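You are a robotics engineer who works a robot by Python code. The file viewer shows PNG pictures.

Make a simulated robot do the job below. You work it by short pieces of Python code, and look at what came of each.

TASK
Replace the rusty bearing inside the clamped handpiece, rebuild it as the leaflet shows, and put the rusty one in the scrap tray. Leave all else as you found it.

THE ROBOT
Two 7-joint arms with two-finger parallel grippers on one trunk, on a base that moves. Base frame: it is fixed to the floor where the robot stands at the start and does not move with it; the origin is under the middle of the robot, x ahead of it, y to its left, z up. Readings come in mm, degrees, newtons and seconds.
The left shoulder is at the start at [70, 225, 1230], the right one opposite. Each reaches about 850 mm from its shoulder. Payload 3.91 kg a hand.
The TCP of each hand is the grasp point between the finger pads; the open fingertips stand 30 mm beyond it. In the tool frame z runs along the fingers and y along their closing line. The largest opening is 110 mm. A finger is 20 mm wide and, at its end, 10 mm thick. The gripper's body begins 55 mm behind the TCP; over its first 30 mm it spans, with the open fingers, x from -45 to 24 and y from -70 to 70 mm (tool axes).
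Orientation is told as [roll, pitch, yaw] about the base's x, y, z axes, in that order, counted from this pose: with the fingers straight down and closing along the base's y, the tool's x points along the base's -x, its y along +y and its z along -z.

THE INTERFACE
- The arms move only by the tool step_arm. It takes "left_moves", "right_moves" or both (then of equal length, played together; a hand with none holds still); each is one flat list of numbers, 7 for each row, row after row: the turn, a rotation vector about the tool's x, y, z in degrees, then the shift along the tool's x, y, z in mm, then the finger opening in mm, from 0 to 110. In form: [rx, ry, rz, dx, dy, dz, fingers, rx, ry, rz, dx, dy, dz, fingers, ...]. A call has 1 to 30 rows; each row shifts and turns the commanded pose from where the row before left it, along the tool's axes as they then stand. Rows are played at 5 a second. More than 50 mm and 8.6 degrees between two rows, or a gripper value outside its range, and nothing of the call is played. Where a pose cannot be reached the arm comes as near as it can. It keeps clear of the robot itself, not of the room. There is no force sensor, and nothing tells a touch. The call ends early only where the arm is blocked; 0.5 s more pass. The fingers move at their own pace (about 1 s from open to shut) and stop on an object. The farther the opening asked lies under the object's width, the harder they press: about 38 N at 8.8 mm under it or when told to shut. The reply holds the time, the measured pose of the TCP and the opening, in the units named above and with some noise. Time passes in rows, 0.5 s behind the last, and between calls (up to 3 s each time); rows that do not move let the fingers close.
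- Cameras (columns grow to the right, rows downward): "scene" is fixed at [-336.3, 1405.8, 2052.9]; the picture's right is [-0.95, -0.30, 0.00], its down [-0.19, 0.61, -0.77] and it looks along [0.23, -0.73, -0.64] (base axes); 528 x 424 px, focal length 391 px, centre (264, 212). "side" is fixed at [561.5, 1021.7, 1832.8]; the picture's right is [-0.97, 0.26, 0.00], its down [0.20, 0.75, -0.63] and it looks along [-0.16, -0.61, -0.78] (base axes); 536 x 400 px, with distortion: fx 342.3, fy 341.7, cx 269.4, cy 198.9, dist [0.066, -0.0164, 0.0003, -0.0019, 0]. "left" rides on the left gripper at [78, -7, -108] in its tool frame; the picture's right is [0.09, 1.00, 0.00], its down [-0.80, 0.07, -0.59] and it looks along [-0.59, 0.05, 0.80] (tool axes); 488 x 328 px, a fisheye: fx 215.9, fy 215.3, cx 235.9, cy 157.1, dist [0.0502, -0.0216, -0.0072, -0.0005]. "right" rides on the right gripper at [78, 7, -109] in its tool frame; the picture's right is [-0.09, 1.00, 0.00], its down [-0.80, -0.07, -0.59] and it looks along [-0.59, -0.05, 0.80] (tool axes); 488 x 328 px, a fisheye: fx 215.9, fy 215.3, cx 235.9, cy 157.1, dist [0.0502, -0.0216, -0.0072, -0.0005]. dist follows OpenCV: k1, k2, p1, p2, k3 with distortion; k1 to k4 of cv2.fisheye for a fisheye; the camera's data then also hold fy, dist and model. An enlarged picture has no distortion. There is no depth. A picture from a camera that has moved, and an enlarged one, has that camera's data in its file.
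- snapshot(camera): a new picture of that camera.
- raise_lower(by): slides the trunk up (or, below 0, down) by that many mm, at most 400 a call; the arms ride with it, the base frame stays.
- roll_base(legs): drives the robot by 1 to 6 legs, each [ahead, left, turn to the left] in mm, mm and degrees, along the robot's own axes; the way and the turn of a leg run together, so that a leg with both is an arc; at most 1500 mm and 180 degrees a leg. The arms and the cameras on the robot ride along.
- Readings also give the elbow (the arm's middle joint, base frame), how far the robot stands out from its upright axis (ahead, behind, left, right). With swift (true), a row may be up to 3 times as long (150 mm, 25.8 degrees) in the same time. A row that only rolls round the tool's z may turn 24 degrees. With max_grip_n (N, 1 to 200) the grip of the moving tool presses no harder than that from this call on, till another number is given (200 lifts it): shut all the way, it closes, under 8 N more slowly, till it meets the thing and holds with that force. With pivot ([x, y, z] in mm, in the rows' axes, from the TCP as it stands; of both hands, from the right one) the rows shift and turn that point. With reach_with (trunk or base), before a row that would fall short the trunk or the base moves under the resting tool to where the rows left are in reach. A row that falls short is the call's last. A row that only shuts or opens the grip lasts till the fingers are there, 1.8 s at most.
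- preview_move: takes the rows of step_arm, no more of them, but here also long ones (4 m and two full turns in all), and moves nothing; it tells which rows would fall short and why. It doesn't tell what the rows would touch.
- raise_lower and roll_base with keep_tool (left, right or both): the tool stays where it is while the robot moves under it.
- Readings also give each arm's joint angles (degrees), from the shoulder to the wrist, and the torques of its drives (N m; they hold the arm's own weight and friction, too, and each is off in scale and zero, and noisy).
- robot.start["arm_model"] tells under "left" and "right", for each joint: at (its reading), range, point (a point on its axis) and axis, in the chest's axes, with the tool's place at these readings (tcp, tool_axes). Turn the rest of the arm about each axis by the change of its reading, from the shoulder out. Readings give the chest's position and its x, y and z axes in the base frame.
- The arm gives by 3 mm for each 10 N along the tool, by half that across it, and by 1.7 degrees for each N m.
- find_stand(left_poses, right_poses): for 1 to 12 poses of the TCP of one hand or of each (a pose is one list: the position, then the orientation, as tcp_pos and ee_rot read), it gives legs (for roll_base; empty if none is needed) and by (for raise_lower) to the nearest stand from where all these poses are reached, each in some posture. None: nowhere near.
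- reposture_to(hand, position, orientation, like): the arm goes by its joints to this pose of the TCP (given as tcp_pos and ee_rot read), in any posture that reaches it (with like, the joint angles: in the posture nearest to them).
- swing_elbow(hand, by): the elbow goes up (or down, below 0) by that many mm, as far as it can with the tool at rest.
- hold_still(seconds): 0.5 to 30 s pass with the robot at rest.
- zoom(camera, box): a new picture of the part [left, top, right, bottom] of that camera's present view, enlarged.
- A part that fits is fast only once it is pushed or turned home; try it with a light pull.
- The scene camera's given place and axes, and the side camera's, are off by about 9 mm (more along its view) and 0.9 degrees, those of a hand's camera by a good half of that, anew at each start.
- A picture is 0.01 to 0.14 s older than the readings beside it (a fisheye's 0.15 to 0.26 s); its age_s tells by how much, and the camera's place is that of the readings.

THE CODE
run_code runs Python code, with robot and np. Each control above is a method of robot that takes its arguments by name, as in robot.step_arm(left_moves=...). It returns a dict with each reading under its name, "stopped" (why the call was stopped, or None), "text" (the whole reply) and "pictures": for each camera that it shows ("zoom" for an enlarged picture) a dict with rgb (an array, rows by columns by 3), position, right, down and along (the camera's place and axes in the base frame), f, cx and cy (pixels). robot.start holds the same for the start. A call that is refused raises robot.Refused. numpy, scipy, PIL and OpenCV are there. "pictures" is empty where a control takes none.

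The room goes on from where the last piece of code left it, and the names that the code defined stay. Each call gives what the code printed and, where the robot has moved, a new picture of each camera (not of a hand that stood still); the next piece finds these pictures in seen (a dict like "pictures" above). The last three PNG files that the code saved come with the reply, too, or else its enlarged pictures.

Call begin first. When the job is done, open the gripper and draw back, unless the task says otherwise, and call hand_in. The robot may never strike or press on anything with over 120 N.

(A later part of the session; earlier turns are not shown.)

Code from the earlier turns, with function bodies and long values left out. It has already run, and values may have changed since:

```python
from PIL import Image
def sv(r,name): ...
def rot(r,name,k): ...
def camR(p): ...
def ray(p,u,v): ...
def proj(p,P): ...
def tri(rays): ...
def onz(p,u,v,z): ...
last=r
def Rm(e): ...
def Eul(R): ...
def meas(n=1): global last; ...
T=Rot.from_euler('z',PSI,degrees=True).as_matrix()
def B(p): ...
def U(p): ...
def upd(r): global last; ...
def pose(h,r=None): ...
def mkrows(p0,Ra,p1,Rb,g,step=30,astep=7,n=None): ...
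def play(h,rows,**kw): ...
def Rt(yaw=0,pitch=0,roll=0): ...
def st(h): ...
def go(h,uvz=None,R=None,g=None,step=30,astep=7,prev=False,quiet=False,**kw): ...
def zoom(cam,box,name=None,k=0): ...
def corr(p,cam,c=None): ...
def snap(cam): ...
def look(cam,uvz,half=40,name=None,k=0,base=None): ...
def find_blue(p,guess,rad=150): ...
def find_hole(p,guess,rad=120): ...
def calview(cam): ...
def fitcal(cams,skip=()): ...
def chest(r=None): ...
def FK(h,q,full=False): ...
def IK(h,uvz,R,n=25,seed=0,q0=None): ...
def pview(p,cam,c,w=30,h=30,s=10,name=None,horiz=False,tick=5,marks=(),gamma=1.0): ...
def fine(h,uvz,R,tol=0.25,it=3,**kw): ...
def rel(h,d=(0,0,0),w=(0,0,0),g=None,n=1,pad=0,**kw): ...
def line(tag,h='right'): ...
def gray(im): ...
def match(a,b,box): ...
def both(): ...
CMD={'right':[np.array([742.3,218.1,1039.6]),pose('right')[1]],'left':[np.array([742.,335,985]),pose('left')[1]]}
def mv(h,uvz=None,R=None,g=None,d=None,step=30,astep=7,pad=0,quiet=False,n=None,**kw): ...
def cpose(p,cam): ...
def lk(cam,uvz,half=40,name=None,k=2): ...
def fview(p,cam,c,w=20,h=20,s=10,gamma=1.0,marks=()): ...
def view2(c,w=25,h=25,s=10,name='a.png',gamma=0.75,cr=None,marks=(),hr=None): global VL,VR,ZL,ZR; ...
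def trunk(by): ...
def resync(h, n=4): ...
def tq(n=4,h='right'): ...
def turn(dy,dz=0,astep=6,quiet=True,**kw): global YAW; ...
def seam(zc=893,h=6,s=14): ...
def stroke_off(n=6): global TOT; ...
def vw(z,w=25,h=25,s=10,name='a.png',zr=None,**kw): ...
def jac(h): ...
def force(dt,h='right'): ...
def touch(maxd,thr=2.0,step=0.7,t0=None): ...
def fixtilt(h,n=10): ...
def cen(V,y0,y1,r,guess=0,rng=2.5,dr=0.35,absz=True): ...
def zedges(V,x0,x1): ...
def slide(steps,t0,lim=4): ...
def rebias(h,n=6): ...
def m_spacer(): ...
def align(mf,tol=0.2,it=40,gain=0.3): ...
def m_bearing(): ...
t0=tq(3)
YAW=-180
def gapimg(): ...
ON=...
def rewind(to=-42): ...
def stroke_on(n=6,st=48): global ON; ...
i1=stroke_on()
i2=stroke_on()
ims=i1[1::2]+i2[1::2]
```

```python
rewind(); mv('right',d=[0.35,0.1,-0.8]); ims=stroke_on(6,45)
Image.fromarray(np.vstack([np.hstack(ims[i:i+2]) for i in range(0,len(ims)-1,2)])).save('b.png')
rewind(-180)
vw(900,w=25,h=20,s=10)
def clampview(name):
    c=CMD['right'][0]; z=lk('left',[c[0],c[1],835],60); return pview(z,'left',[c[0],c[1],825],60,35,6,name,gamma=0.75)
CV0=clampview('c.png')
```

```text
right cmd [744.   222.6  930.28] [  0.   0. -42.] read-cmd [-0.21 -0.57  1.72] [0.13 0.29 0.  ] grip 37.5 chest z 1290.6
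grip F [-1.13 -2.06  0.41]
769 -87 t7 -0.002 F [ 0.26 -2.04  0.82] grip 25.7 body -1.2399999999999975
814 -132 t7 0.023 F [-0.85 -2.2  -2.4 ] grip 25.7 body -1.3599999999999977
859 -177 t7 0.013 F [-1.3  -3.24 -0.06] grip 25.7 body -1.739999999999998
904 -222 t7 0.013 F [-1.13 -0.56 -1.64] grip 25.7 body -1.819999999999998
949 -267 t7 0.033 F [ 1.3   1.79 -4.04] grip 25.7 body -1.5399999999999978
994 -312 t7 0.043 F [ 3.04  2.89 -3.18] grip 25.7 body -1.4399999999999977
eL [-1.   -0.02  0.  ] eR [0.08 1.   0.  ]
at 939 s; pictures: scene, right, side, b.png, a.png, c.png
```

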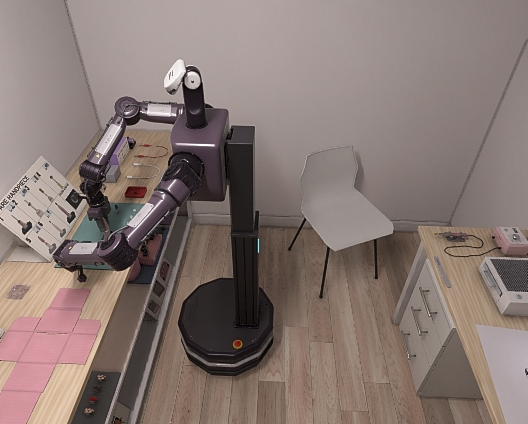

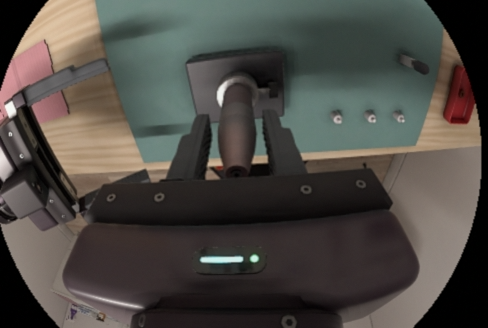

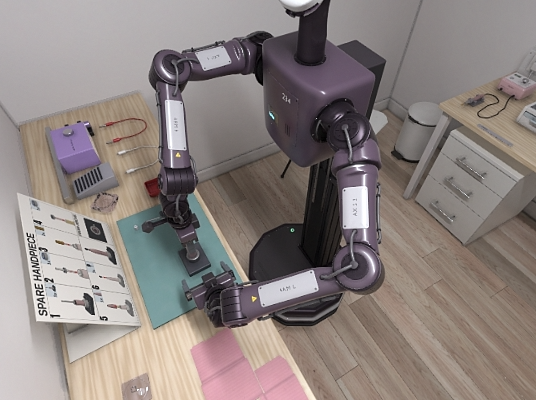

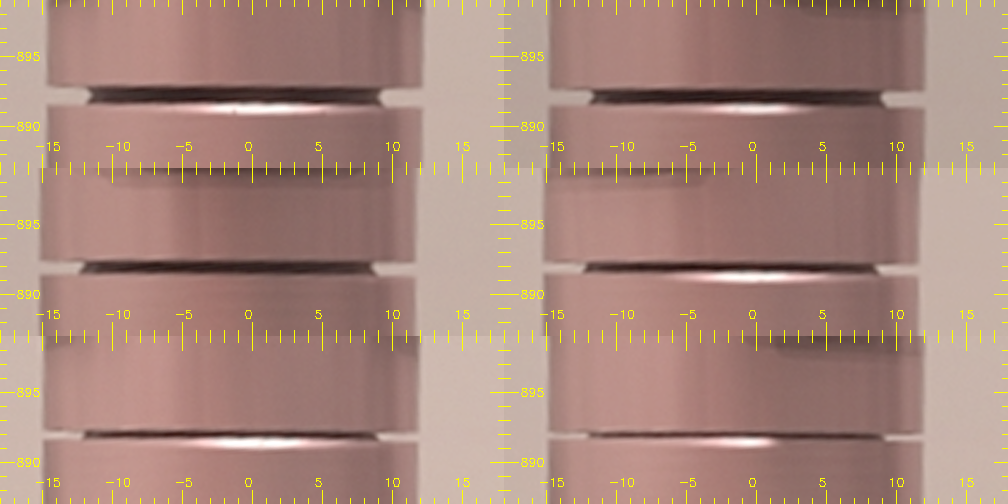

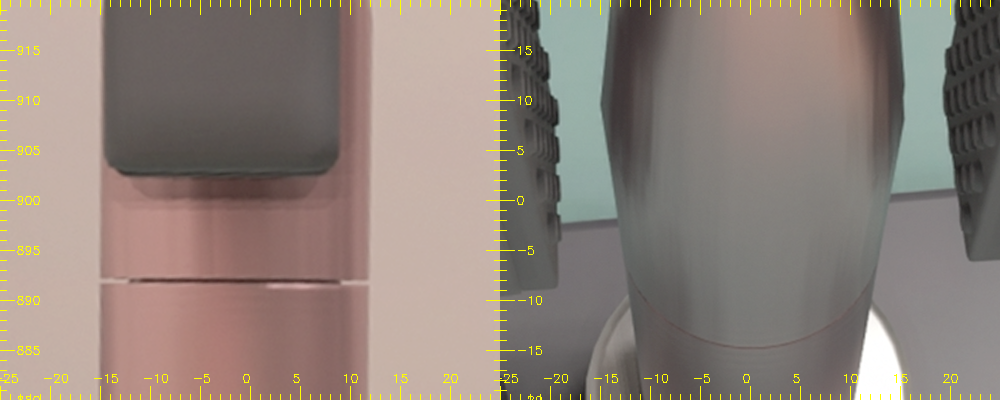

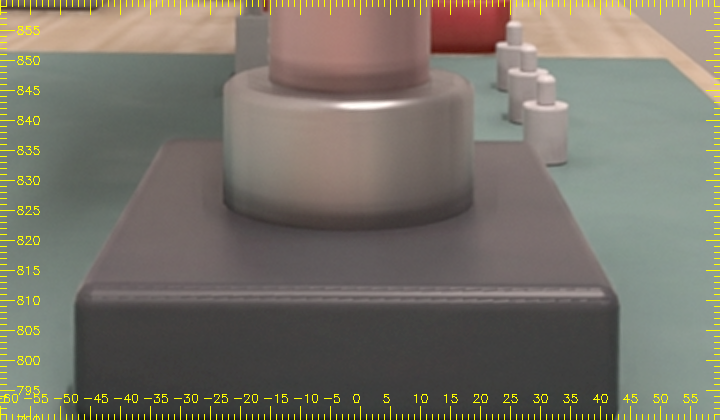

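```python
mv('right',d=[-0.8,-0.2,-1.5]); turn(44,astep=11); turn(-4)
def clamp_ang():
    V=clampview(None); a=cen(V,799,806,45.3,-2,rng=12,dr=1.5)[0]; b=cen(V,830,836,20.8,-2,rng=5,dr=0.8)[0]
    return np.degrees(((a-b*1.22)/1.22)/50)
tf=tq(4); A0=clamp_ang(); print(A0)
mv('right',g=0,max_grip_n=38,quiet=True); print('grip F',force(tq(2)-tf)); ims=[]
for i in range(18):
    stp=15 if i<3 else 6
    turn(-stp,-1.45*stp/360,astep=3); ON+=stp; t=tq(3); A=clamp_ang()-A0
    print(ON,YAW,'t7',round(t[6]-tf[6],3),'F',force(t-tf),'grip',last['right_grip_width'],'clamp',round(A,2),'yaw read',round((Eul(T.T@pose('right')[1])[2]-YAW+180)%360-180,2))
    if abs(t[6]-tf[6])>0.2 or abs(A)>1.2: break
c=CMD['right'][0]; pview(lk('left',[c[0],c[1],893]),'left',[c[0],c[1],893],18,6,25,'a.png',gamma=0.75); clampview('b.png');
```

```text
right cmd [743.2  222.4  928.09] [   0.    0. -180.] read-cmd [ 0.19 -0.69  2.91] [ 0.4  0.5 -0.2] grip 37.8 chest z 1289.6
-0.30733080420798053
grip F [-0.17  0.3  -0.35]
1009 -155 t7 0.012 F [2.32 0.32 1.8 ] grip 25.8 clamp -0.13 yaw read -0.5
1024 -170 t7 0.052 F [ 0.32 -0.91  1.67] grip 25.8 clamp -0.07 yaw read 0.1
1039 -185 t7 0.015 F [ 2.94 -0.19  1.17] grip 25.8 clamp 0.02 yaw read -0.3
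1045 -191 t7 0.038 F [ 3.08 -0.19  0.8 ] grip 25.8 clamp 0.02 yaw read -0.2
1051 -197 t7 0.015 F [ 4.02 -0.44  1.11] grip 25.8 clamp -0.03 yaw read -0.2
1057 -203 t7 0.078 F [ 3.73 -0.67 -1.95] grip 25.8 clamp -0.1 yaw read -0.1
1063 -209 t7 0.135 F [ 4.32  0.14 -1.1 ] grip 25.8 clamp -0.05 yaw read 0.0
1069 -215 t7 0.158 F [ 0.74 -0.88 -2.32] grip 25.8 clamp -0.16 yaw read -0.2
1075 -221 t7 0.128 F [ 1.68 -1.47 -2.79] grip 25.7 clamp -0.23 yaw read -0.1
1081 -227 t7 0.192 F [ 0.59 -0.64 -2.65] grip 25.2 clamp -0.24 yaw read 0.2
1087 -233 t7 0.182 F [ 1.27  2.93 -3.19] grip 25.1 clamp -0.29 yaw read 0.5
1093 -239 t7 0.262 F [ 2.52  3.42 -1.92] grip 25.0 clamp -0.29 yaw read 0.3
at 974 s; pictures: scene, right, side, a.png, b.png
```

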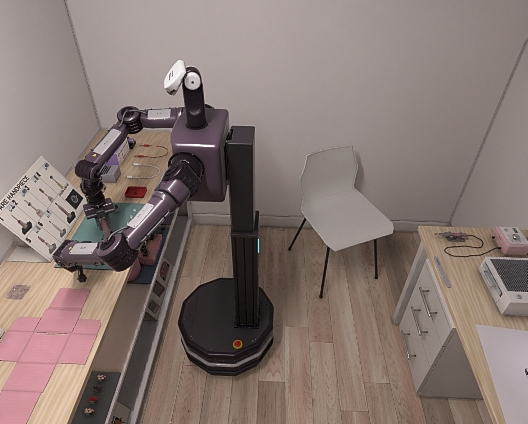

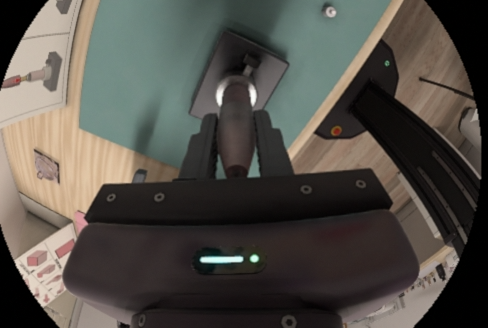

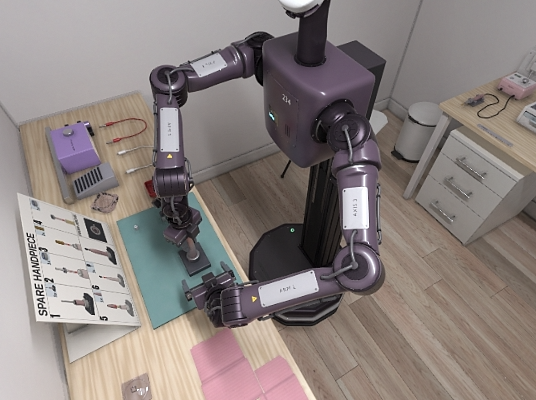

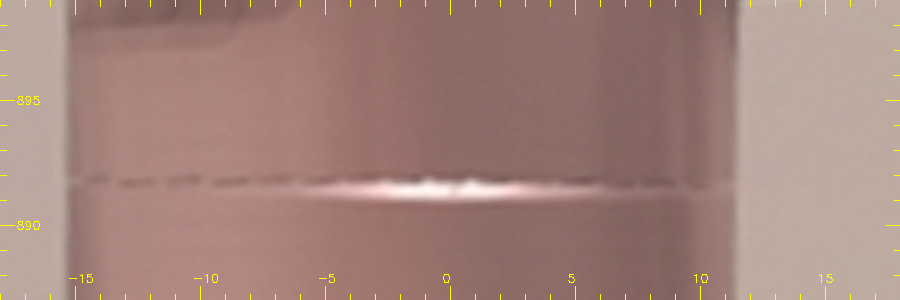

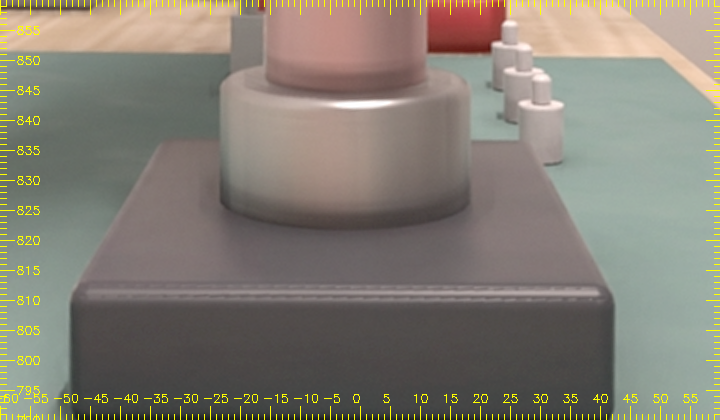

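```python
for i in range(8):
    turn(-3,0,astep=1.5); ON+=3; t=tq(4); A=clamp_ang()-A0
    print(ON,YAW,'t7',round(t[6]-tf[6],3),'F',force(t-tf),'grip',last['right_grip_width'],'clamp',round(A,2),'yaw read',round((Eul(T.T@pose('right')[1])[2]-YAW+180)%360-180,2))
    if abs(t[6]-tf[6])>0.45 or abs(A)>1.2: break
c=CMD['right'][0]; pview(lk('left',[c[0],c[1],893]),'left',[c[0],c[1],893],18,6,25,'a.png',gamma=0.75); clampview('b.png');
```

```text
1096 -242 t7 0.31 F [ 4.16  2.92 -3.99] grip 25.0 clamp -0.92 yaw read 0.4
1099 -245 t7 0.422 F [ 4.    0.29 -0.72] grip 25.2 clamp -1.12 yaw read 0.8
1102 -248 t7 0.378 F [ 3.28 -0.35  0.54] grip 25.4 clamp -1.19 yaw read 0.5
1105 -251 t7 0.292 F [2.27 0.58 0.96] grip 25.2 clamp -1.18 yaw read 0.4
1108 -254 t7 0.245 F [1.93 0.03 0.47] grip 26.0 clamp -1.25 yaw read 0.2
at 987 s; pictures: scene, right, side, a.png, b.png
```

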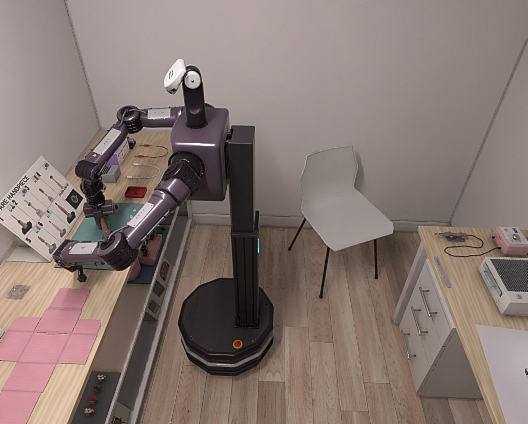

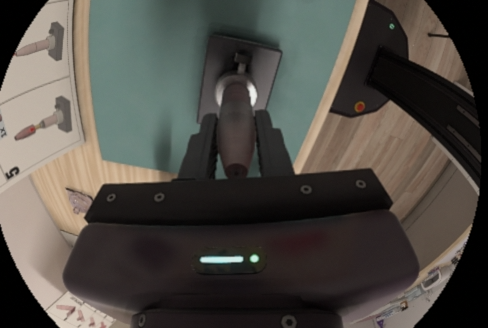

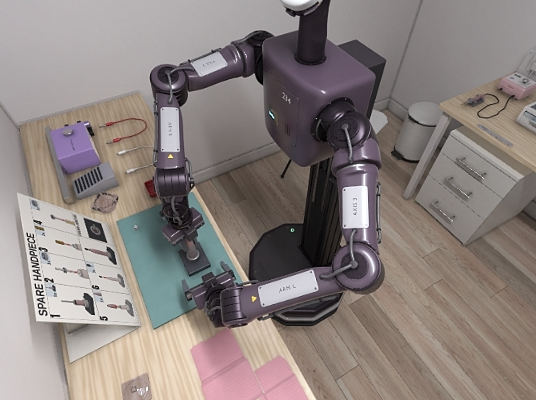

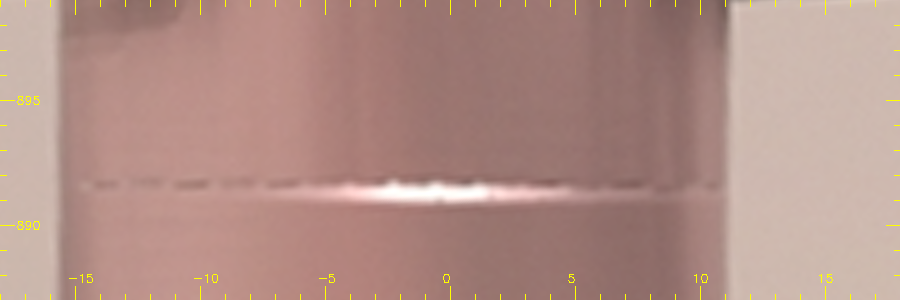

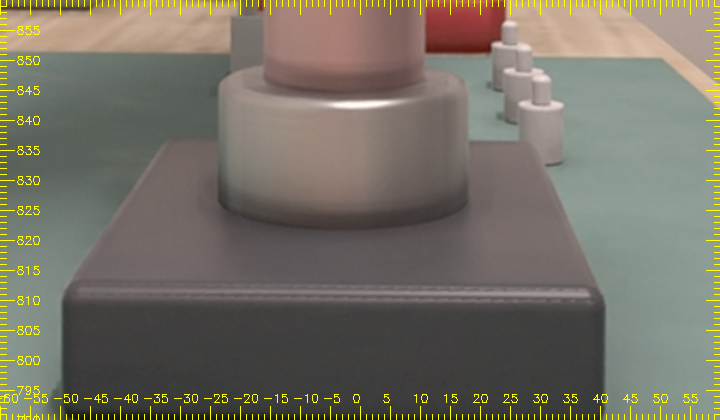

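```python
mv('right',g=38); meas(); turn(-176-YAW,astep=12); turn(-4)
tf=tq(3); mv('right',g=0,max_grip_n=20,quiet=True); f0=force(tq(2)-tf); 
c=CMD['right'][0]; a=pview(lk('left',[c[0],c[1],893]),'left',[c[0],c[1],893],18,6,25,gamma=0.75)
mv('right',d=[0,0,2.0],n=2); print(f0,force(tq(3)-tf))
b=pview(lk('left',[c[0],c[1],893]),'left',[c[0],c[1],893],18,6,25,gamma=0.75)
Image.fromarray(np.vstack([a['im'],b['im']])).save('b.png')
mv('right',d=[0,0,-2.0],n=2); mv('right',g=40); meas()
mv('right',d=[0,0,80],step=15)
vw(955,w=14,h=12,s=18)
```

```text
right cmd [743.2  222.4  927.69] [  0.   0. 106.] read-cmd [-0.31 -0.24  1.71] [-0.12  0.07 -0.2 ] grip 37.7 chest z 1291.2
right cmd [743.2  222.4  929.69] [   0.    0. -180.] read-cmd [ 0.32 -0.61  2.01] [-0.1 -0.1 -0.3] grip 25.8 chest z 1290.3
[ 1.22 -2.98 -0.24] [ 1.93 -0.56 -3.6 ]
right cmd [743.2  222.4  927.69] [   0.    0. -180.] read-cmd [ 0.29 -0.71  4.01] [-0.  -0.1 -0.3] grip 25.8 chest z 1290.4
right cmd [743.2  222.4  927.69] [   0.    0. -180.] read-cmd [-1.29 -1.23  1.01] [-0.1 -0.1 -0.2] grip 40.8 chest z 1290.4
right cmd [ 743.2   222.4  1007.69] [   0.    0. -180.] read-cmd [ 1.24 -0.65  2.01] [-0.1 -0.1 -0.2] grip 40.8 chest z 1283.4
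eL [-1.   -0.01  0.  ] eR [0.08 1.   0.  ]
at 1001 s; pictures: scene, right, side, b.png, a.png
```

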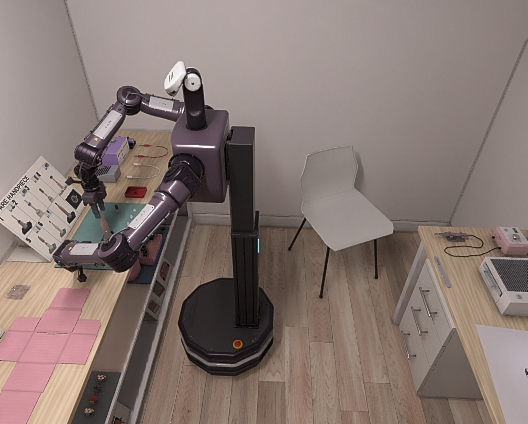

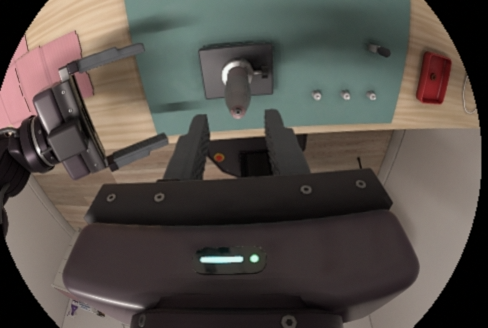

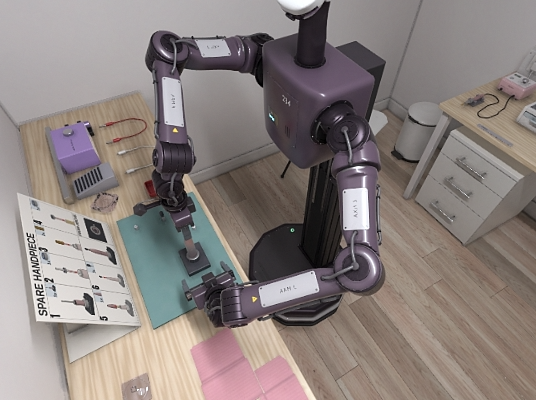

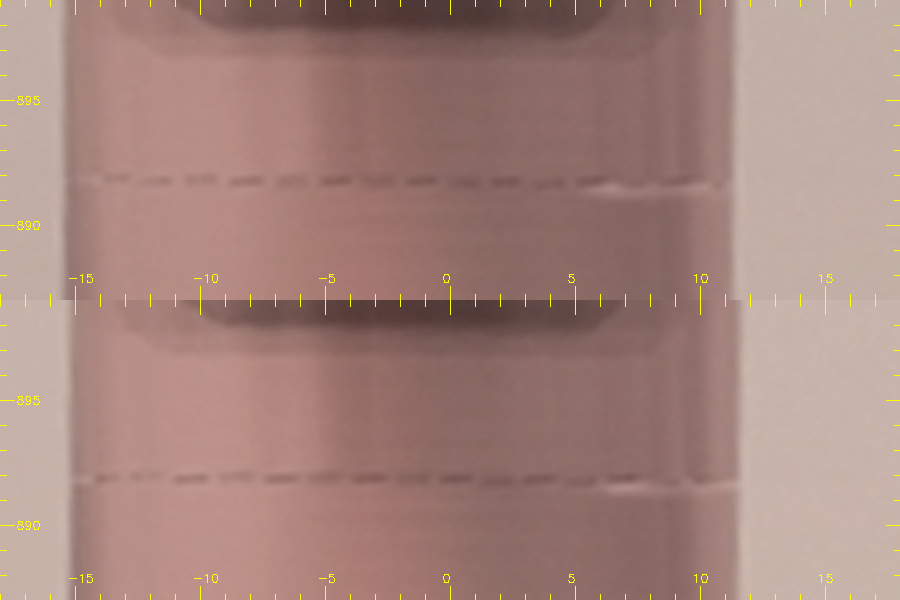

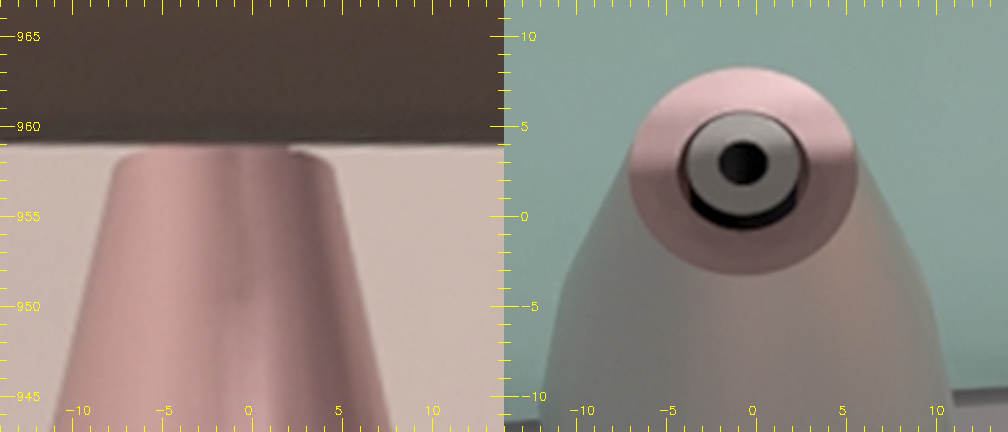

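```python
CMD['right'][0]+=[0,-0.6,1.8]
mv('right',[779.3,12,1010],g=26)
mv('left',[790,345,905],Rt(-90,-54))
mv('right',[779.3,12,920],step=20)
mv('right',[779.3,12,894],step=10)
vw(852,w=18,h=18,s=13)
```

```text
right cmd [ 779.3   12.  1010. ] [   0.    0. -180.] read-cmd [ 1.05 -0.13 -1.4 ] [ 0.4 -0.  -0.1] grip 25.6 chest z 1283.5
left cmd [790. 345. 905.] [ -0. -54. -90.] read-cmd [-0.63  3.09  1.6 ] [-0.3  -0.23  0.02] grip 109.8 chest z 1284.3
right cmd [779.3  12.  920. ] [   0.    0. -180.] read-cmd [-0.5   1.41 -1.2 ] [ 0.3  0.1 -0.1] grip 25.6 chest z 1284.3
right cmd [779.3  12.  894. ] [   0.    0. -180.] read-cmd [-1.47  0.11 -0.  ] [ 0.4  0.1 -0.1] grip 25.6 chest z 1284.2
eL [-1.    0.02  0.  ] eR [0.08 1.   0.  ]
at 1007 s; pictures: scene, right, left, side, a.png
```

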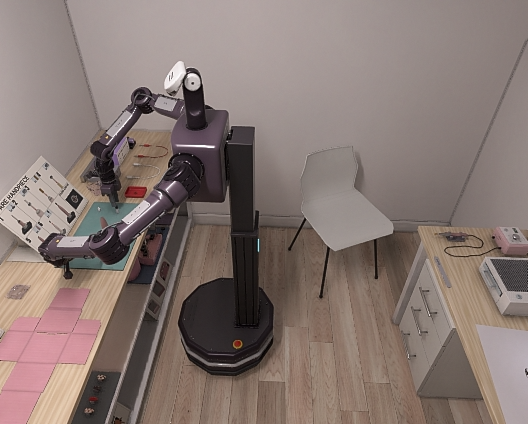

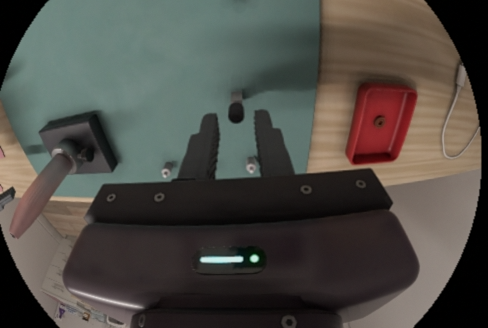

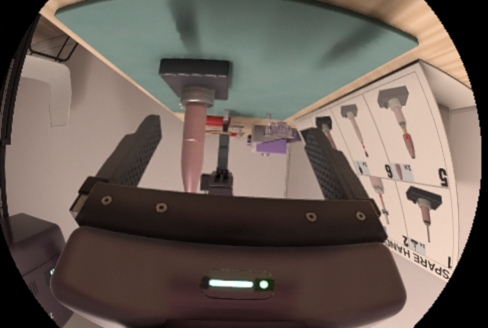

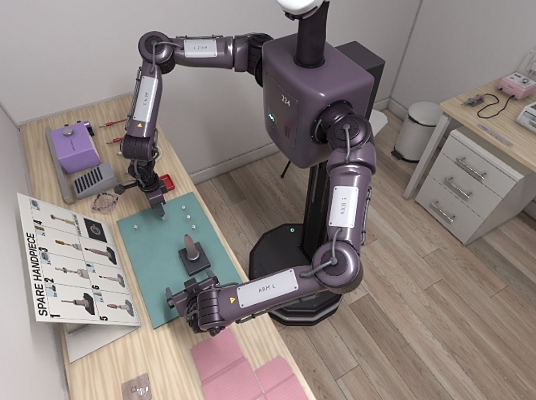

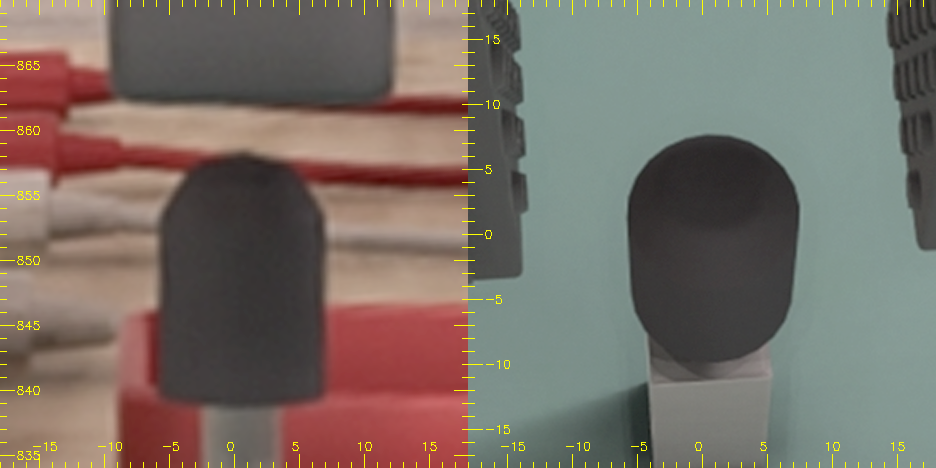

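```python
mv('right',d=[0.35,0.3,-22],step=8); t0=tq(3)
vw(845,w=18,h=16,s=13,name='b.png')
mv('right',g=0,max_grip_n=25); print(force(tq(3)-t0))
trunk(6); print(force(tq(2)-t0)); trunk(14); print(force(tq(2)-t0))
vw(850,w=18,h=20,s=13)
```

```text
right cmd [779.65  12.3  872.  ] [   0.    0. -180.] read-cmd [-0.86  0.29 -0.5 ] [ 0.3  0.1 -0.1] grip 25.6 chest z 1284.2
eL [-1.    0.02  0.  ] eR [0.08 1.   0.  ]
right cmd [779.65  12.3  872.  ] [   0.    0. -180.] read-cmd [-0.38  0.16  0.6 ] [ 0.1  0.3 -0.2] grip 11.4 chest z 1284.2
[ 0.15  0.09 -0.1 ]
trunk 6 chest moved [-0.76  1.03  1.5 ] travel 6.0 R read-cmd [-0.66 -0.9   0.2 ] cmd [779.65  12.3  878.  ] grip 11.4
[-0.09 -0.09  0.51]
trunk 14 chest moved [ 0.55 -0.25 16.6 ] travel 14.0 R read-cmd [-1.11 -0.27  1.  ] cmd [779.65  12.3  892.  ] grip 11.4
[ 0.22 -0.03 -0.17]
eL [-1.    0.02  0.  ] eR [0.08 1.   0.  ]
at 1018 s; pictures: scene, right, left, side, b.png, a.png
```

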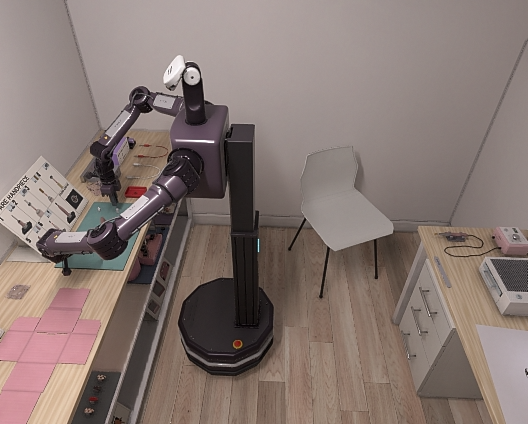

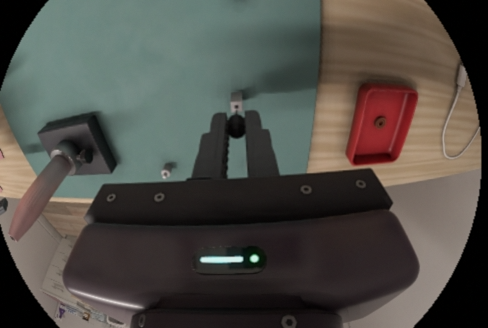

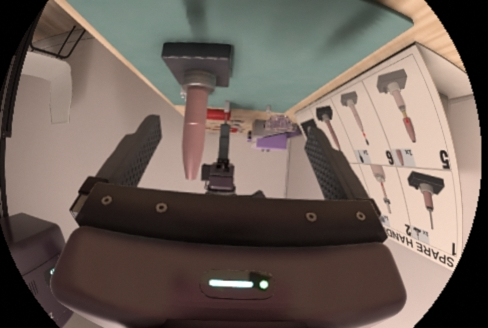

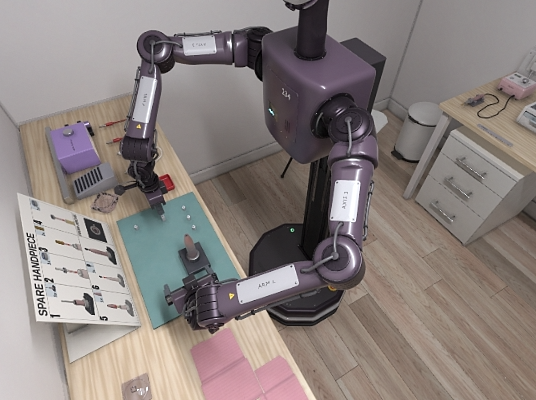

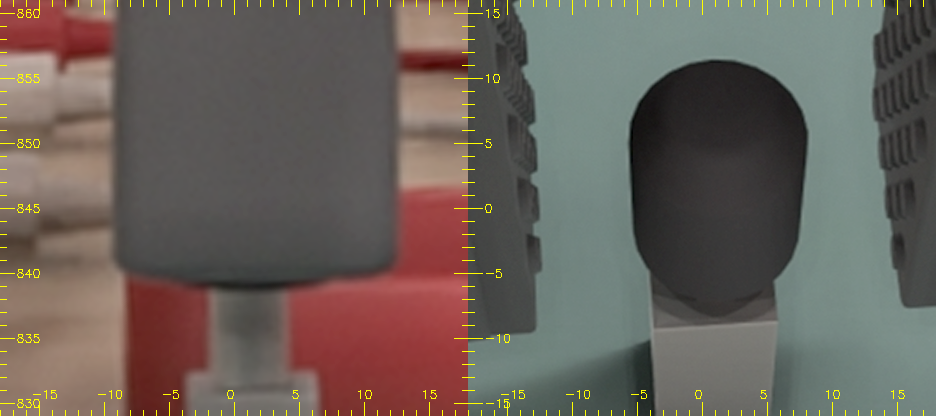

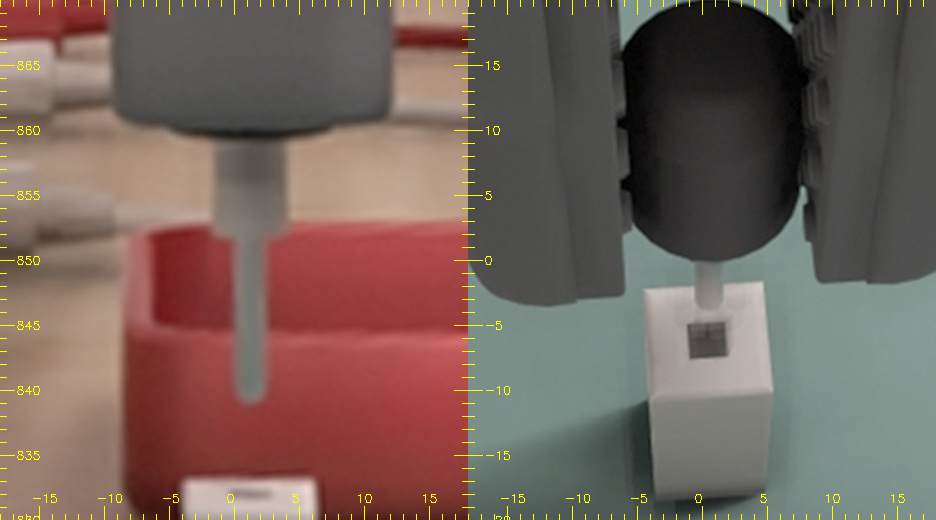

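```python
mv('right',[779.6,12.3,1040],step=25)
mv('left',[743,338,975],Rt(-90,-58))
mv('right',[744,222,1040])
mv('right',[744,222,1020],step=8)
vw(964,w=10,h=10,s=24)
```

```text
right cmd [ 779.6   12.3 1040. ] [   0.    0. -180.] read-cmd [-0.56 -1.12  0.3 ] [ 0.1  0.3 -0.2] grip 11.4 chest z 1302.6
left cmd [743. 338. 975.] [ -0. -58. -90.] read-cmd [-1.05  1.54  0.9 ] [0.2  0.16 0.15] grip 109.8 chest z 1303.3
right cmd [ 744.  222. 1040.] [   0.    0. -180.] read-cmd [-0.41 -1.89  0.9 ] [ 0.1  0.3 -0.2] grip 11.4 chest z 1303.3
right cmd [ 744.  222. 1020.] [   0.    0. -180.] read-cmd [-0.83  0.81 -0.  ] [ 0.1  0.3 -0.2] grip 11.4 chest z 1303.3
eL [-1.   -0.02  0.  ] eR [0.08 1.   0.  ]
at 1026 s; pictures: scene, right, left, side, a.png
```

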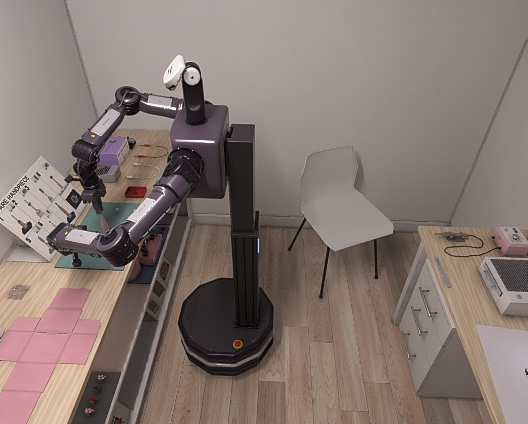

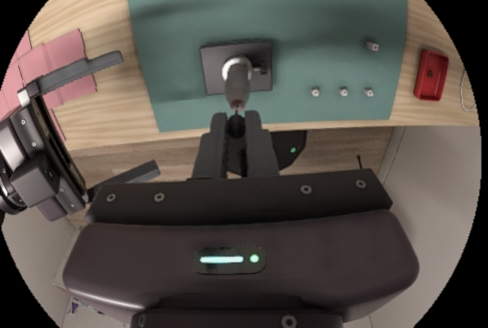

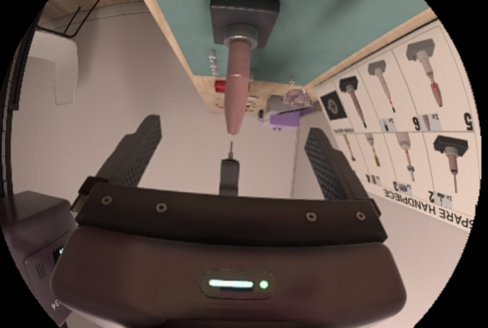

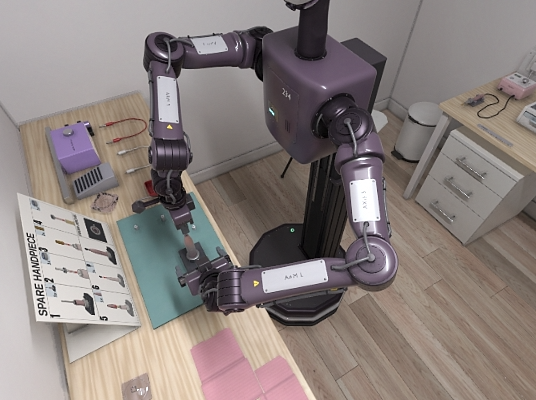

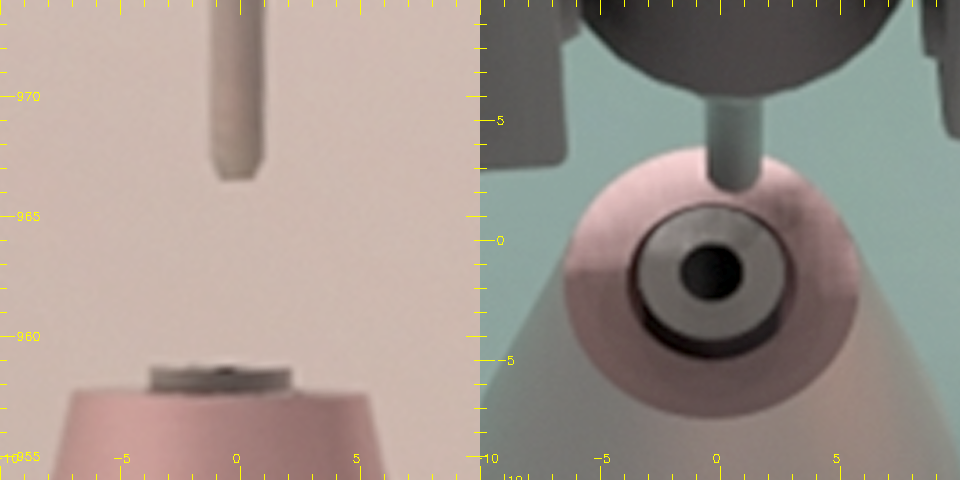

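```python
mv('right',d=[0.65,-0.95,-5.5],step=4)
def m_bit():
    vw(960,w=10,h=10,s=24)
    b=cen(VL,963,966,1.15,dr=0.15); sh=cen(VL,954.5,956.5,6.65,dr=0.4); sh2=cen(VL,957.9,958.4,3.0,dr=0.2)
    tp=cen(VR,2.6,3.6,1.15,0.55,0.6,dr=0.15,absz=False); hl=cen(VR,-0.3,0.3,3.1,0.5,2,dr=0.15,absz=False)
    print(b,sh,sh2,tp,hl)
    return sh[0]-b[0],hl[0]-tp[0]
print(m_bit())
```

```text
right cmd [ 744.65  221.05 1014.5 ] [   0.    0. -180.] read-cmd [-0.82  0.34  0.6 ] [ 0.1  0.3 -0.2] grip 11.4 chest z 1303.3
eL [-1.   -0.02  0.  ] eR [0.08 1.   0.  ]
(np.float64(-0.9399999999999986), np.float64(1.125)) (np.float64(-0.259999999999998), np.float64(6.625000000000005)) (np.float64(-0.21999999999999797), np.float64(2.9499999999999993)) (np.float64(0.6500000000000001), np.float64(1.175)) (np.float64(0.6000000000000019), np.float64(3.0))
(np.float64(0.6800000000000006), np.float64(-0.04999999999999827))
at 1027 s; pictures: scene, right, side, a.png
```

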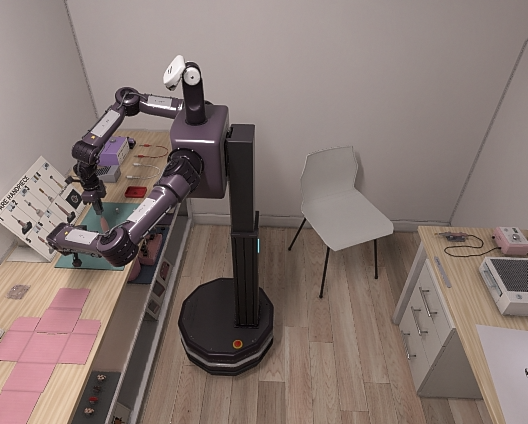

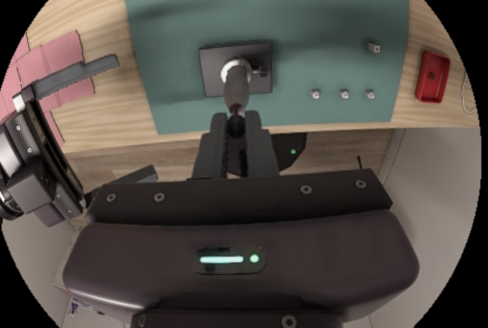

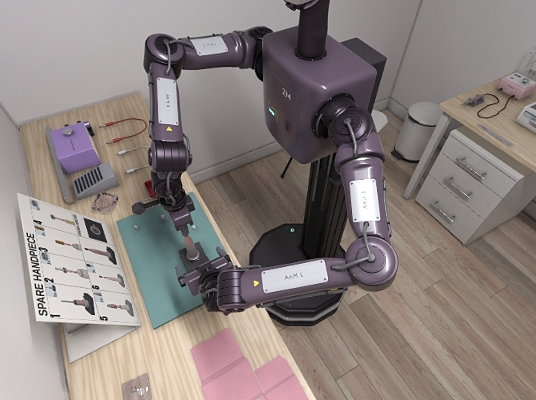

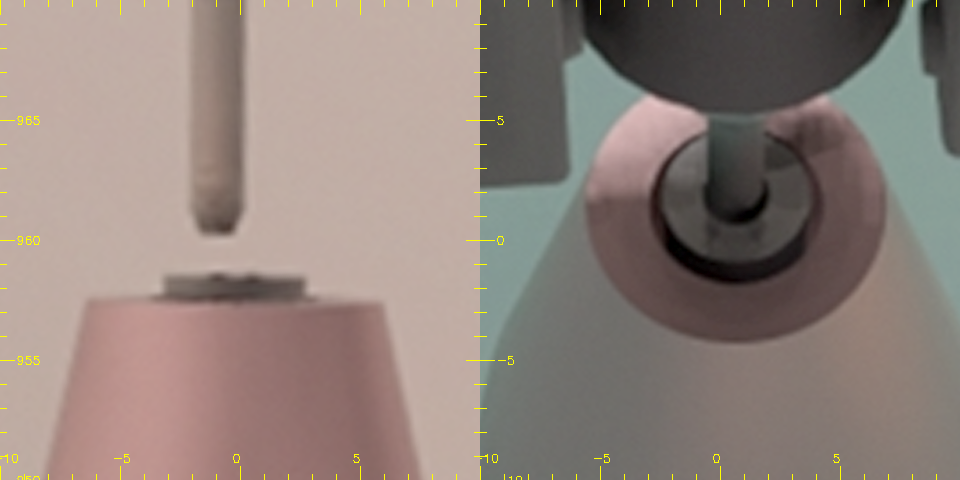

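```python
def m_bit():
    vw(960,w=10,h=10,s=24)
    b=cen(VL,963.5,966,1.15,dr=0.15); sh=cen(VL,954.5,956.5,6.65,dr=0.4)
    hl=cen(VR,0.6,1.4,6.2,0.5,2,dr=0.2,absz=False)
    return sh[0]-b[0],hl[0]-0.62
print(m_bit())
mv('right',d=[0,0,0.4])
ok=align(m_bit,tol=0.18); print(ok)
if ok:
    vw(960,w=10,h=10,s=24,name='b.png')
    t0=tq(3); trunk(-4); print(force(tq(3)-t0))
vw(963,w=10,h=12,s=22)
```

```text
eL [-1.   -0.02  0.  ] eR [0.08 1.   0.  ]
(np.float64(0.6400000000000006), np.float64(0.16000000000000203))
right cmd [ 744.65  221.05 1014.9 ] [   0.    0. -180.] read-cmd [-1.39 -0.64  0.1 ] [ 0.1  0.3 -0.2] grip 11.4 chest z 1303.3
[[-0.7   0.06]
 [ 0.14 -0.17]]
True
eL [-1.   -0.02  0.  ] eR [0.08 1.   0.  ]
trunk -4 chest moved [-0.29  0.08 -4.9 ] travel -4.0 R read-cmd [ 0.09  0.66 -0.7 ] cmd [ 744.16  221.15 1010.9 ] grip 11.4
[ 0.   -1.07  0.07]
eL [-1.   -0.02  0.  ] eR [0.08 1.   0.  ]
at 1035 s; pictures: scene, right, left, side, b.png, a.png
```

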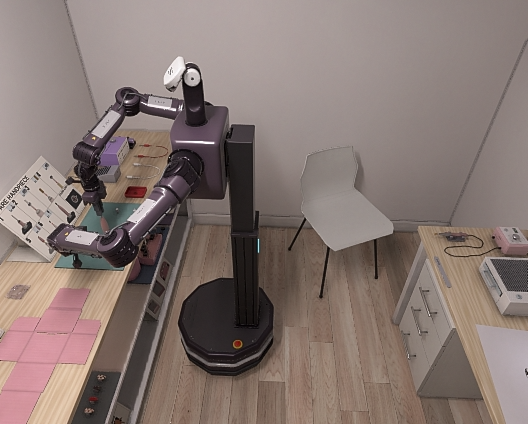

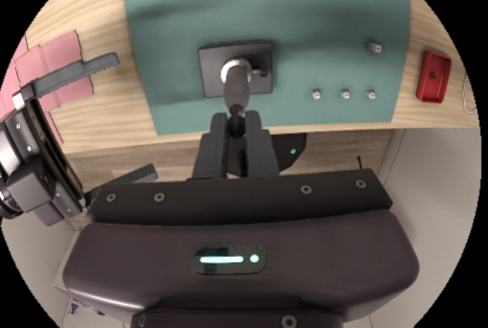

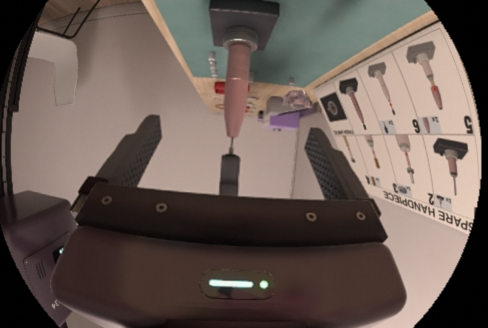

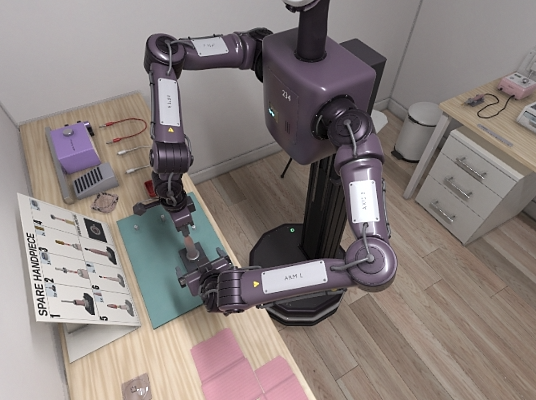

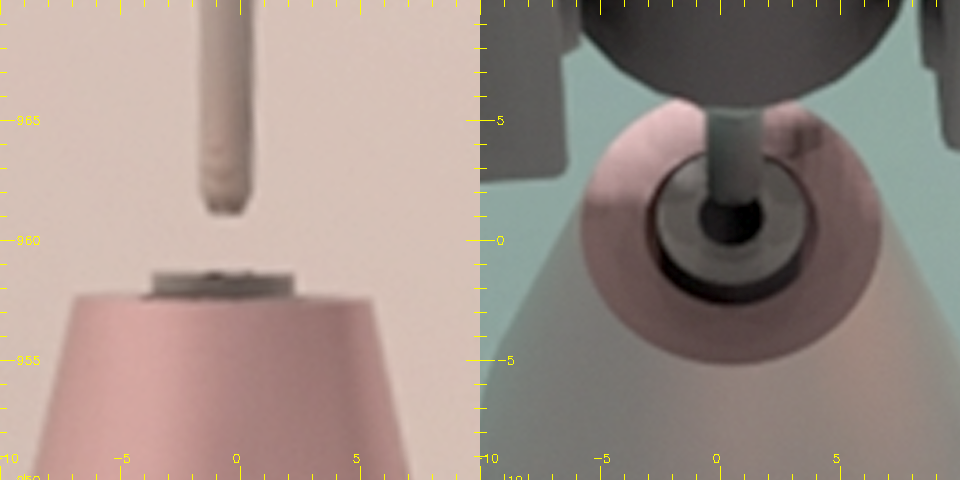

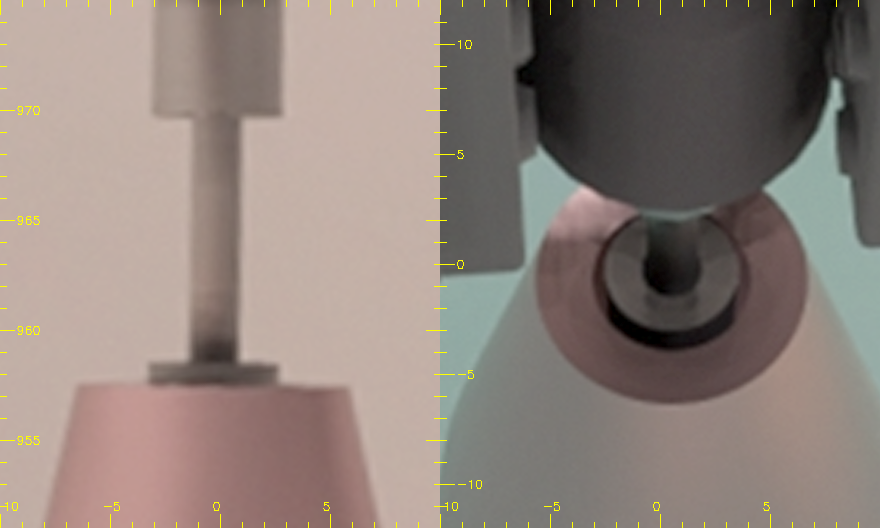

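```python
for dz in(3,3,3,2):
    trunk(-dz); F=force(tq(3)-t0); print('  F',F)
    if F[2]>14 or np.hypot(F[0],F[1])>7: break
vw(963,w=10,h=12,s=22)
```

```text
trunk -3 chest moved [-0.61  0.06 -1.5 ] travel -3.0 R read-cmd [-1.19 -0.25  1.2 ] cmd [ 744.16  221.15 1007.9 ] grip 11.4
  F [ 1.29 -0.47  0.63]
trunk -3 chest moved [ 0.57 -1.39 -3.4 ] travel -3.0 R read-cmd [-1.35  0.31  0.2 ] cmd [ 744.16  221.15 1004.9 ] grip 11.4
  F [-0.7  -0.68  0.88]
trunk -3 chest moved [-0.6   0.47 -4.3 ] travel -3.0 R read-cmd [-0.69  0.45  1.6 ] cmd [ 744.16  221.15 1001.9 ] grip 11.4
  F [-1.58 -1.05  4.44]
trunk -2 chest moved [ 0.1  -0.03  0.  ] travel -2.0 R read-cmd [-0.52  0.3   2.9 ] cmd [744.16 221.15 999.9 ] grip 11.4
  F [-0.39 -1.02  5.97]
eL [-1.   -0.02  0.  ] eR [0.08 1.   0.  ]
at 1046 s; pictures: scene, right, left, side, a.png
```

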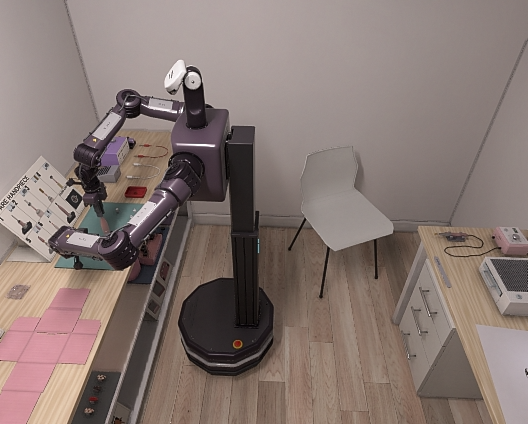

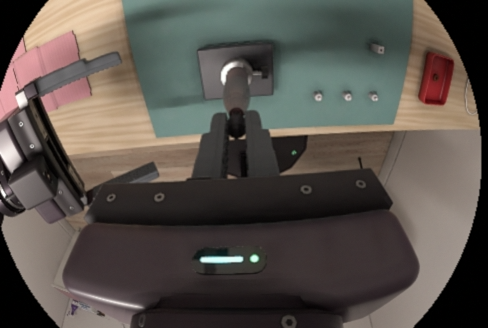

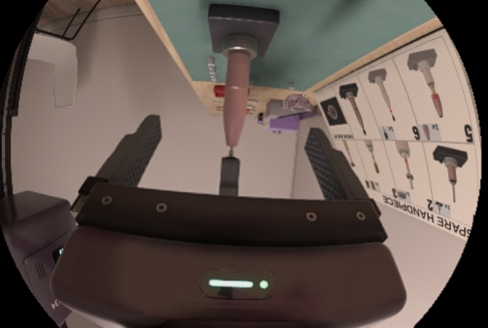

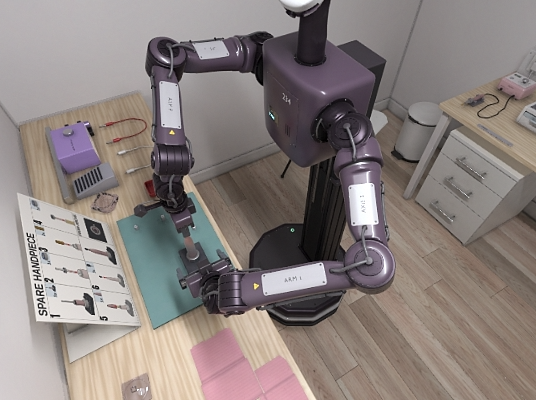

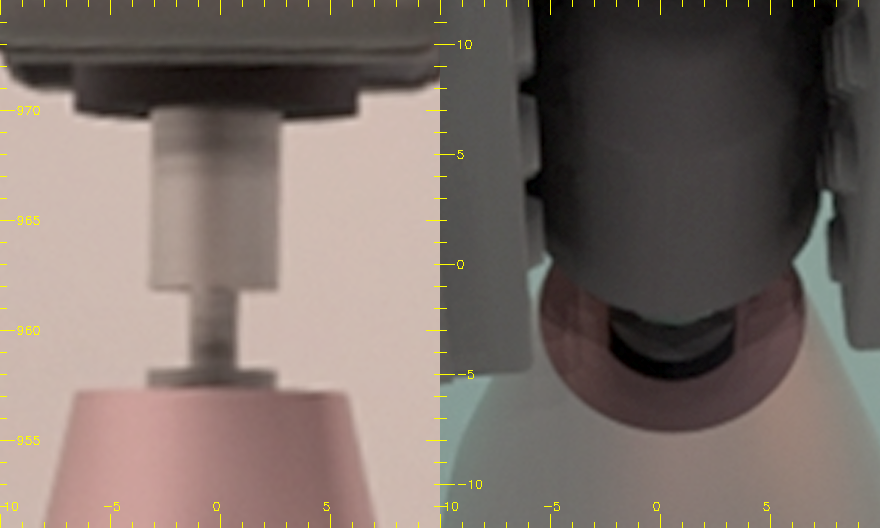

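```python
ims=[]
for i in range(8):
    mv('right',d=[0,0,-1],quiet=True); F=force(tq(3)-t0); print(CMD['right'][0][2],F,last['right_grip_width'])
    c=CMD['right'][0]; ims.append(pview(lk('left',[c[0],c[1],963]),'left',[c[0],c[1],963],7,10,18,gamma=0.75)['im'])
    if F[2]>14 or np.hypot(F[0],F[1])>7: break
Image.fromarray(np.hstack(ims[-5:])).save('a.png')
```

```text
998.9 [-1.83 -0.77  4.35] 11.4
997.9 [-1.89 -0.75  5.01] 11.4
996.9 [-0.31 -0.54  5.04] 11.4
995.9 [-0.5  -0.75  7.32] 11.4
994.9 [-0.39 -0.68  7.27] 11.4
993.9 [-2.08 -1.41  9.26] 11.4
992.9 [-0.85 -1.52 11.33] 11.4
991.9 [-1.15 -1.75 13.42] 11.4
at 1062 s; pictures: scene, right, side, a.png
```

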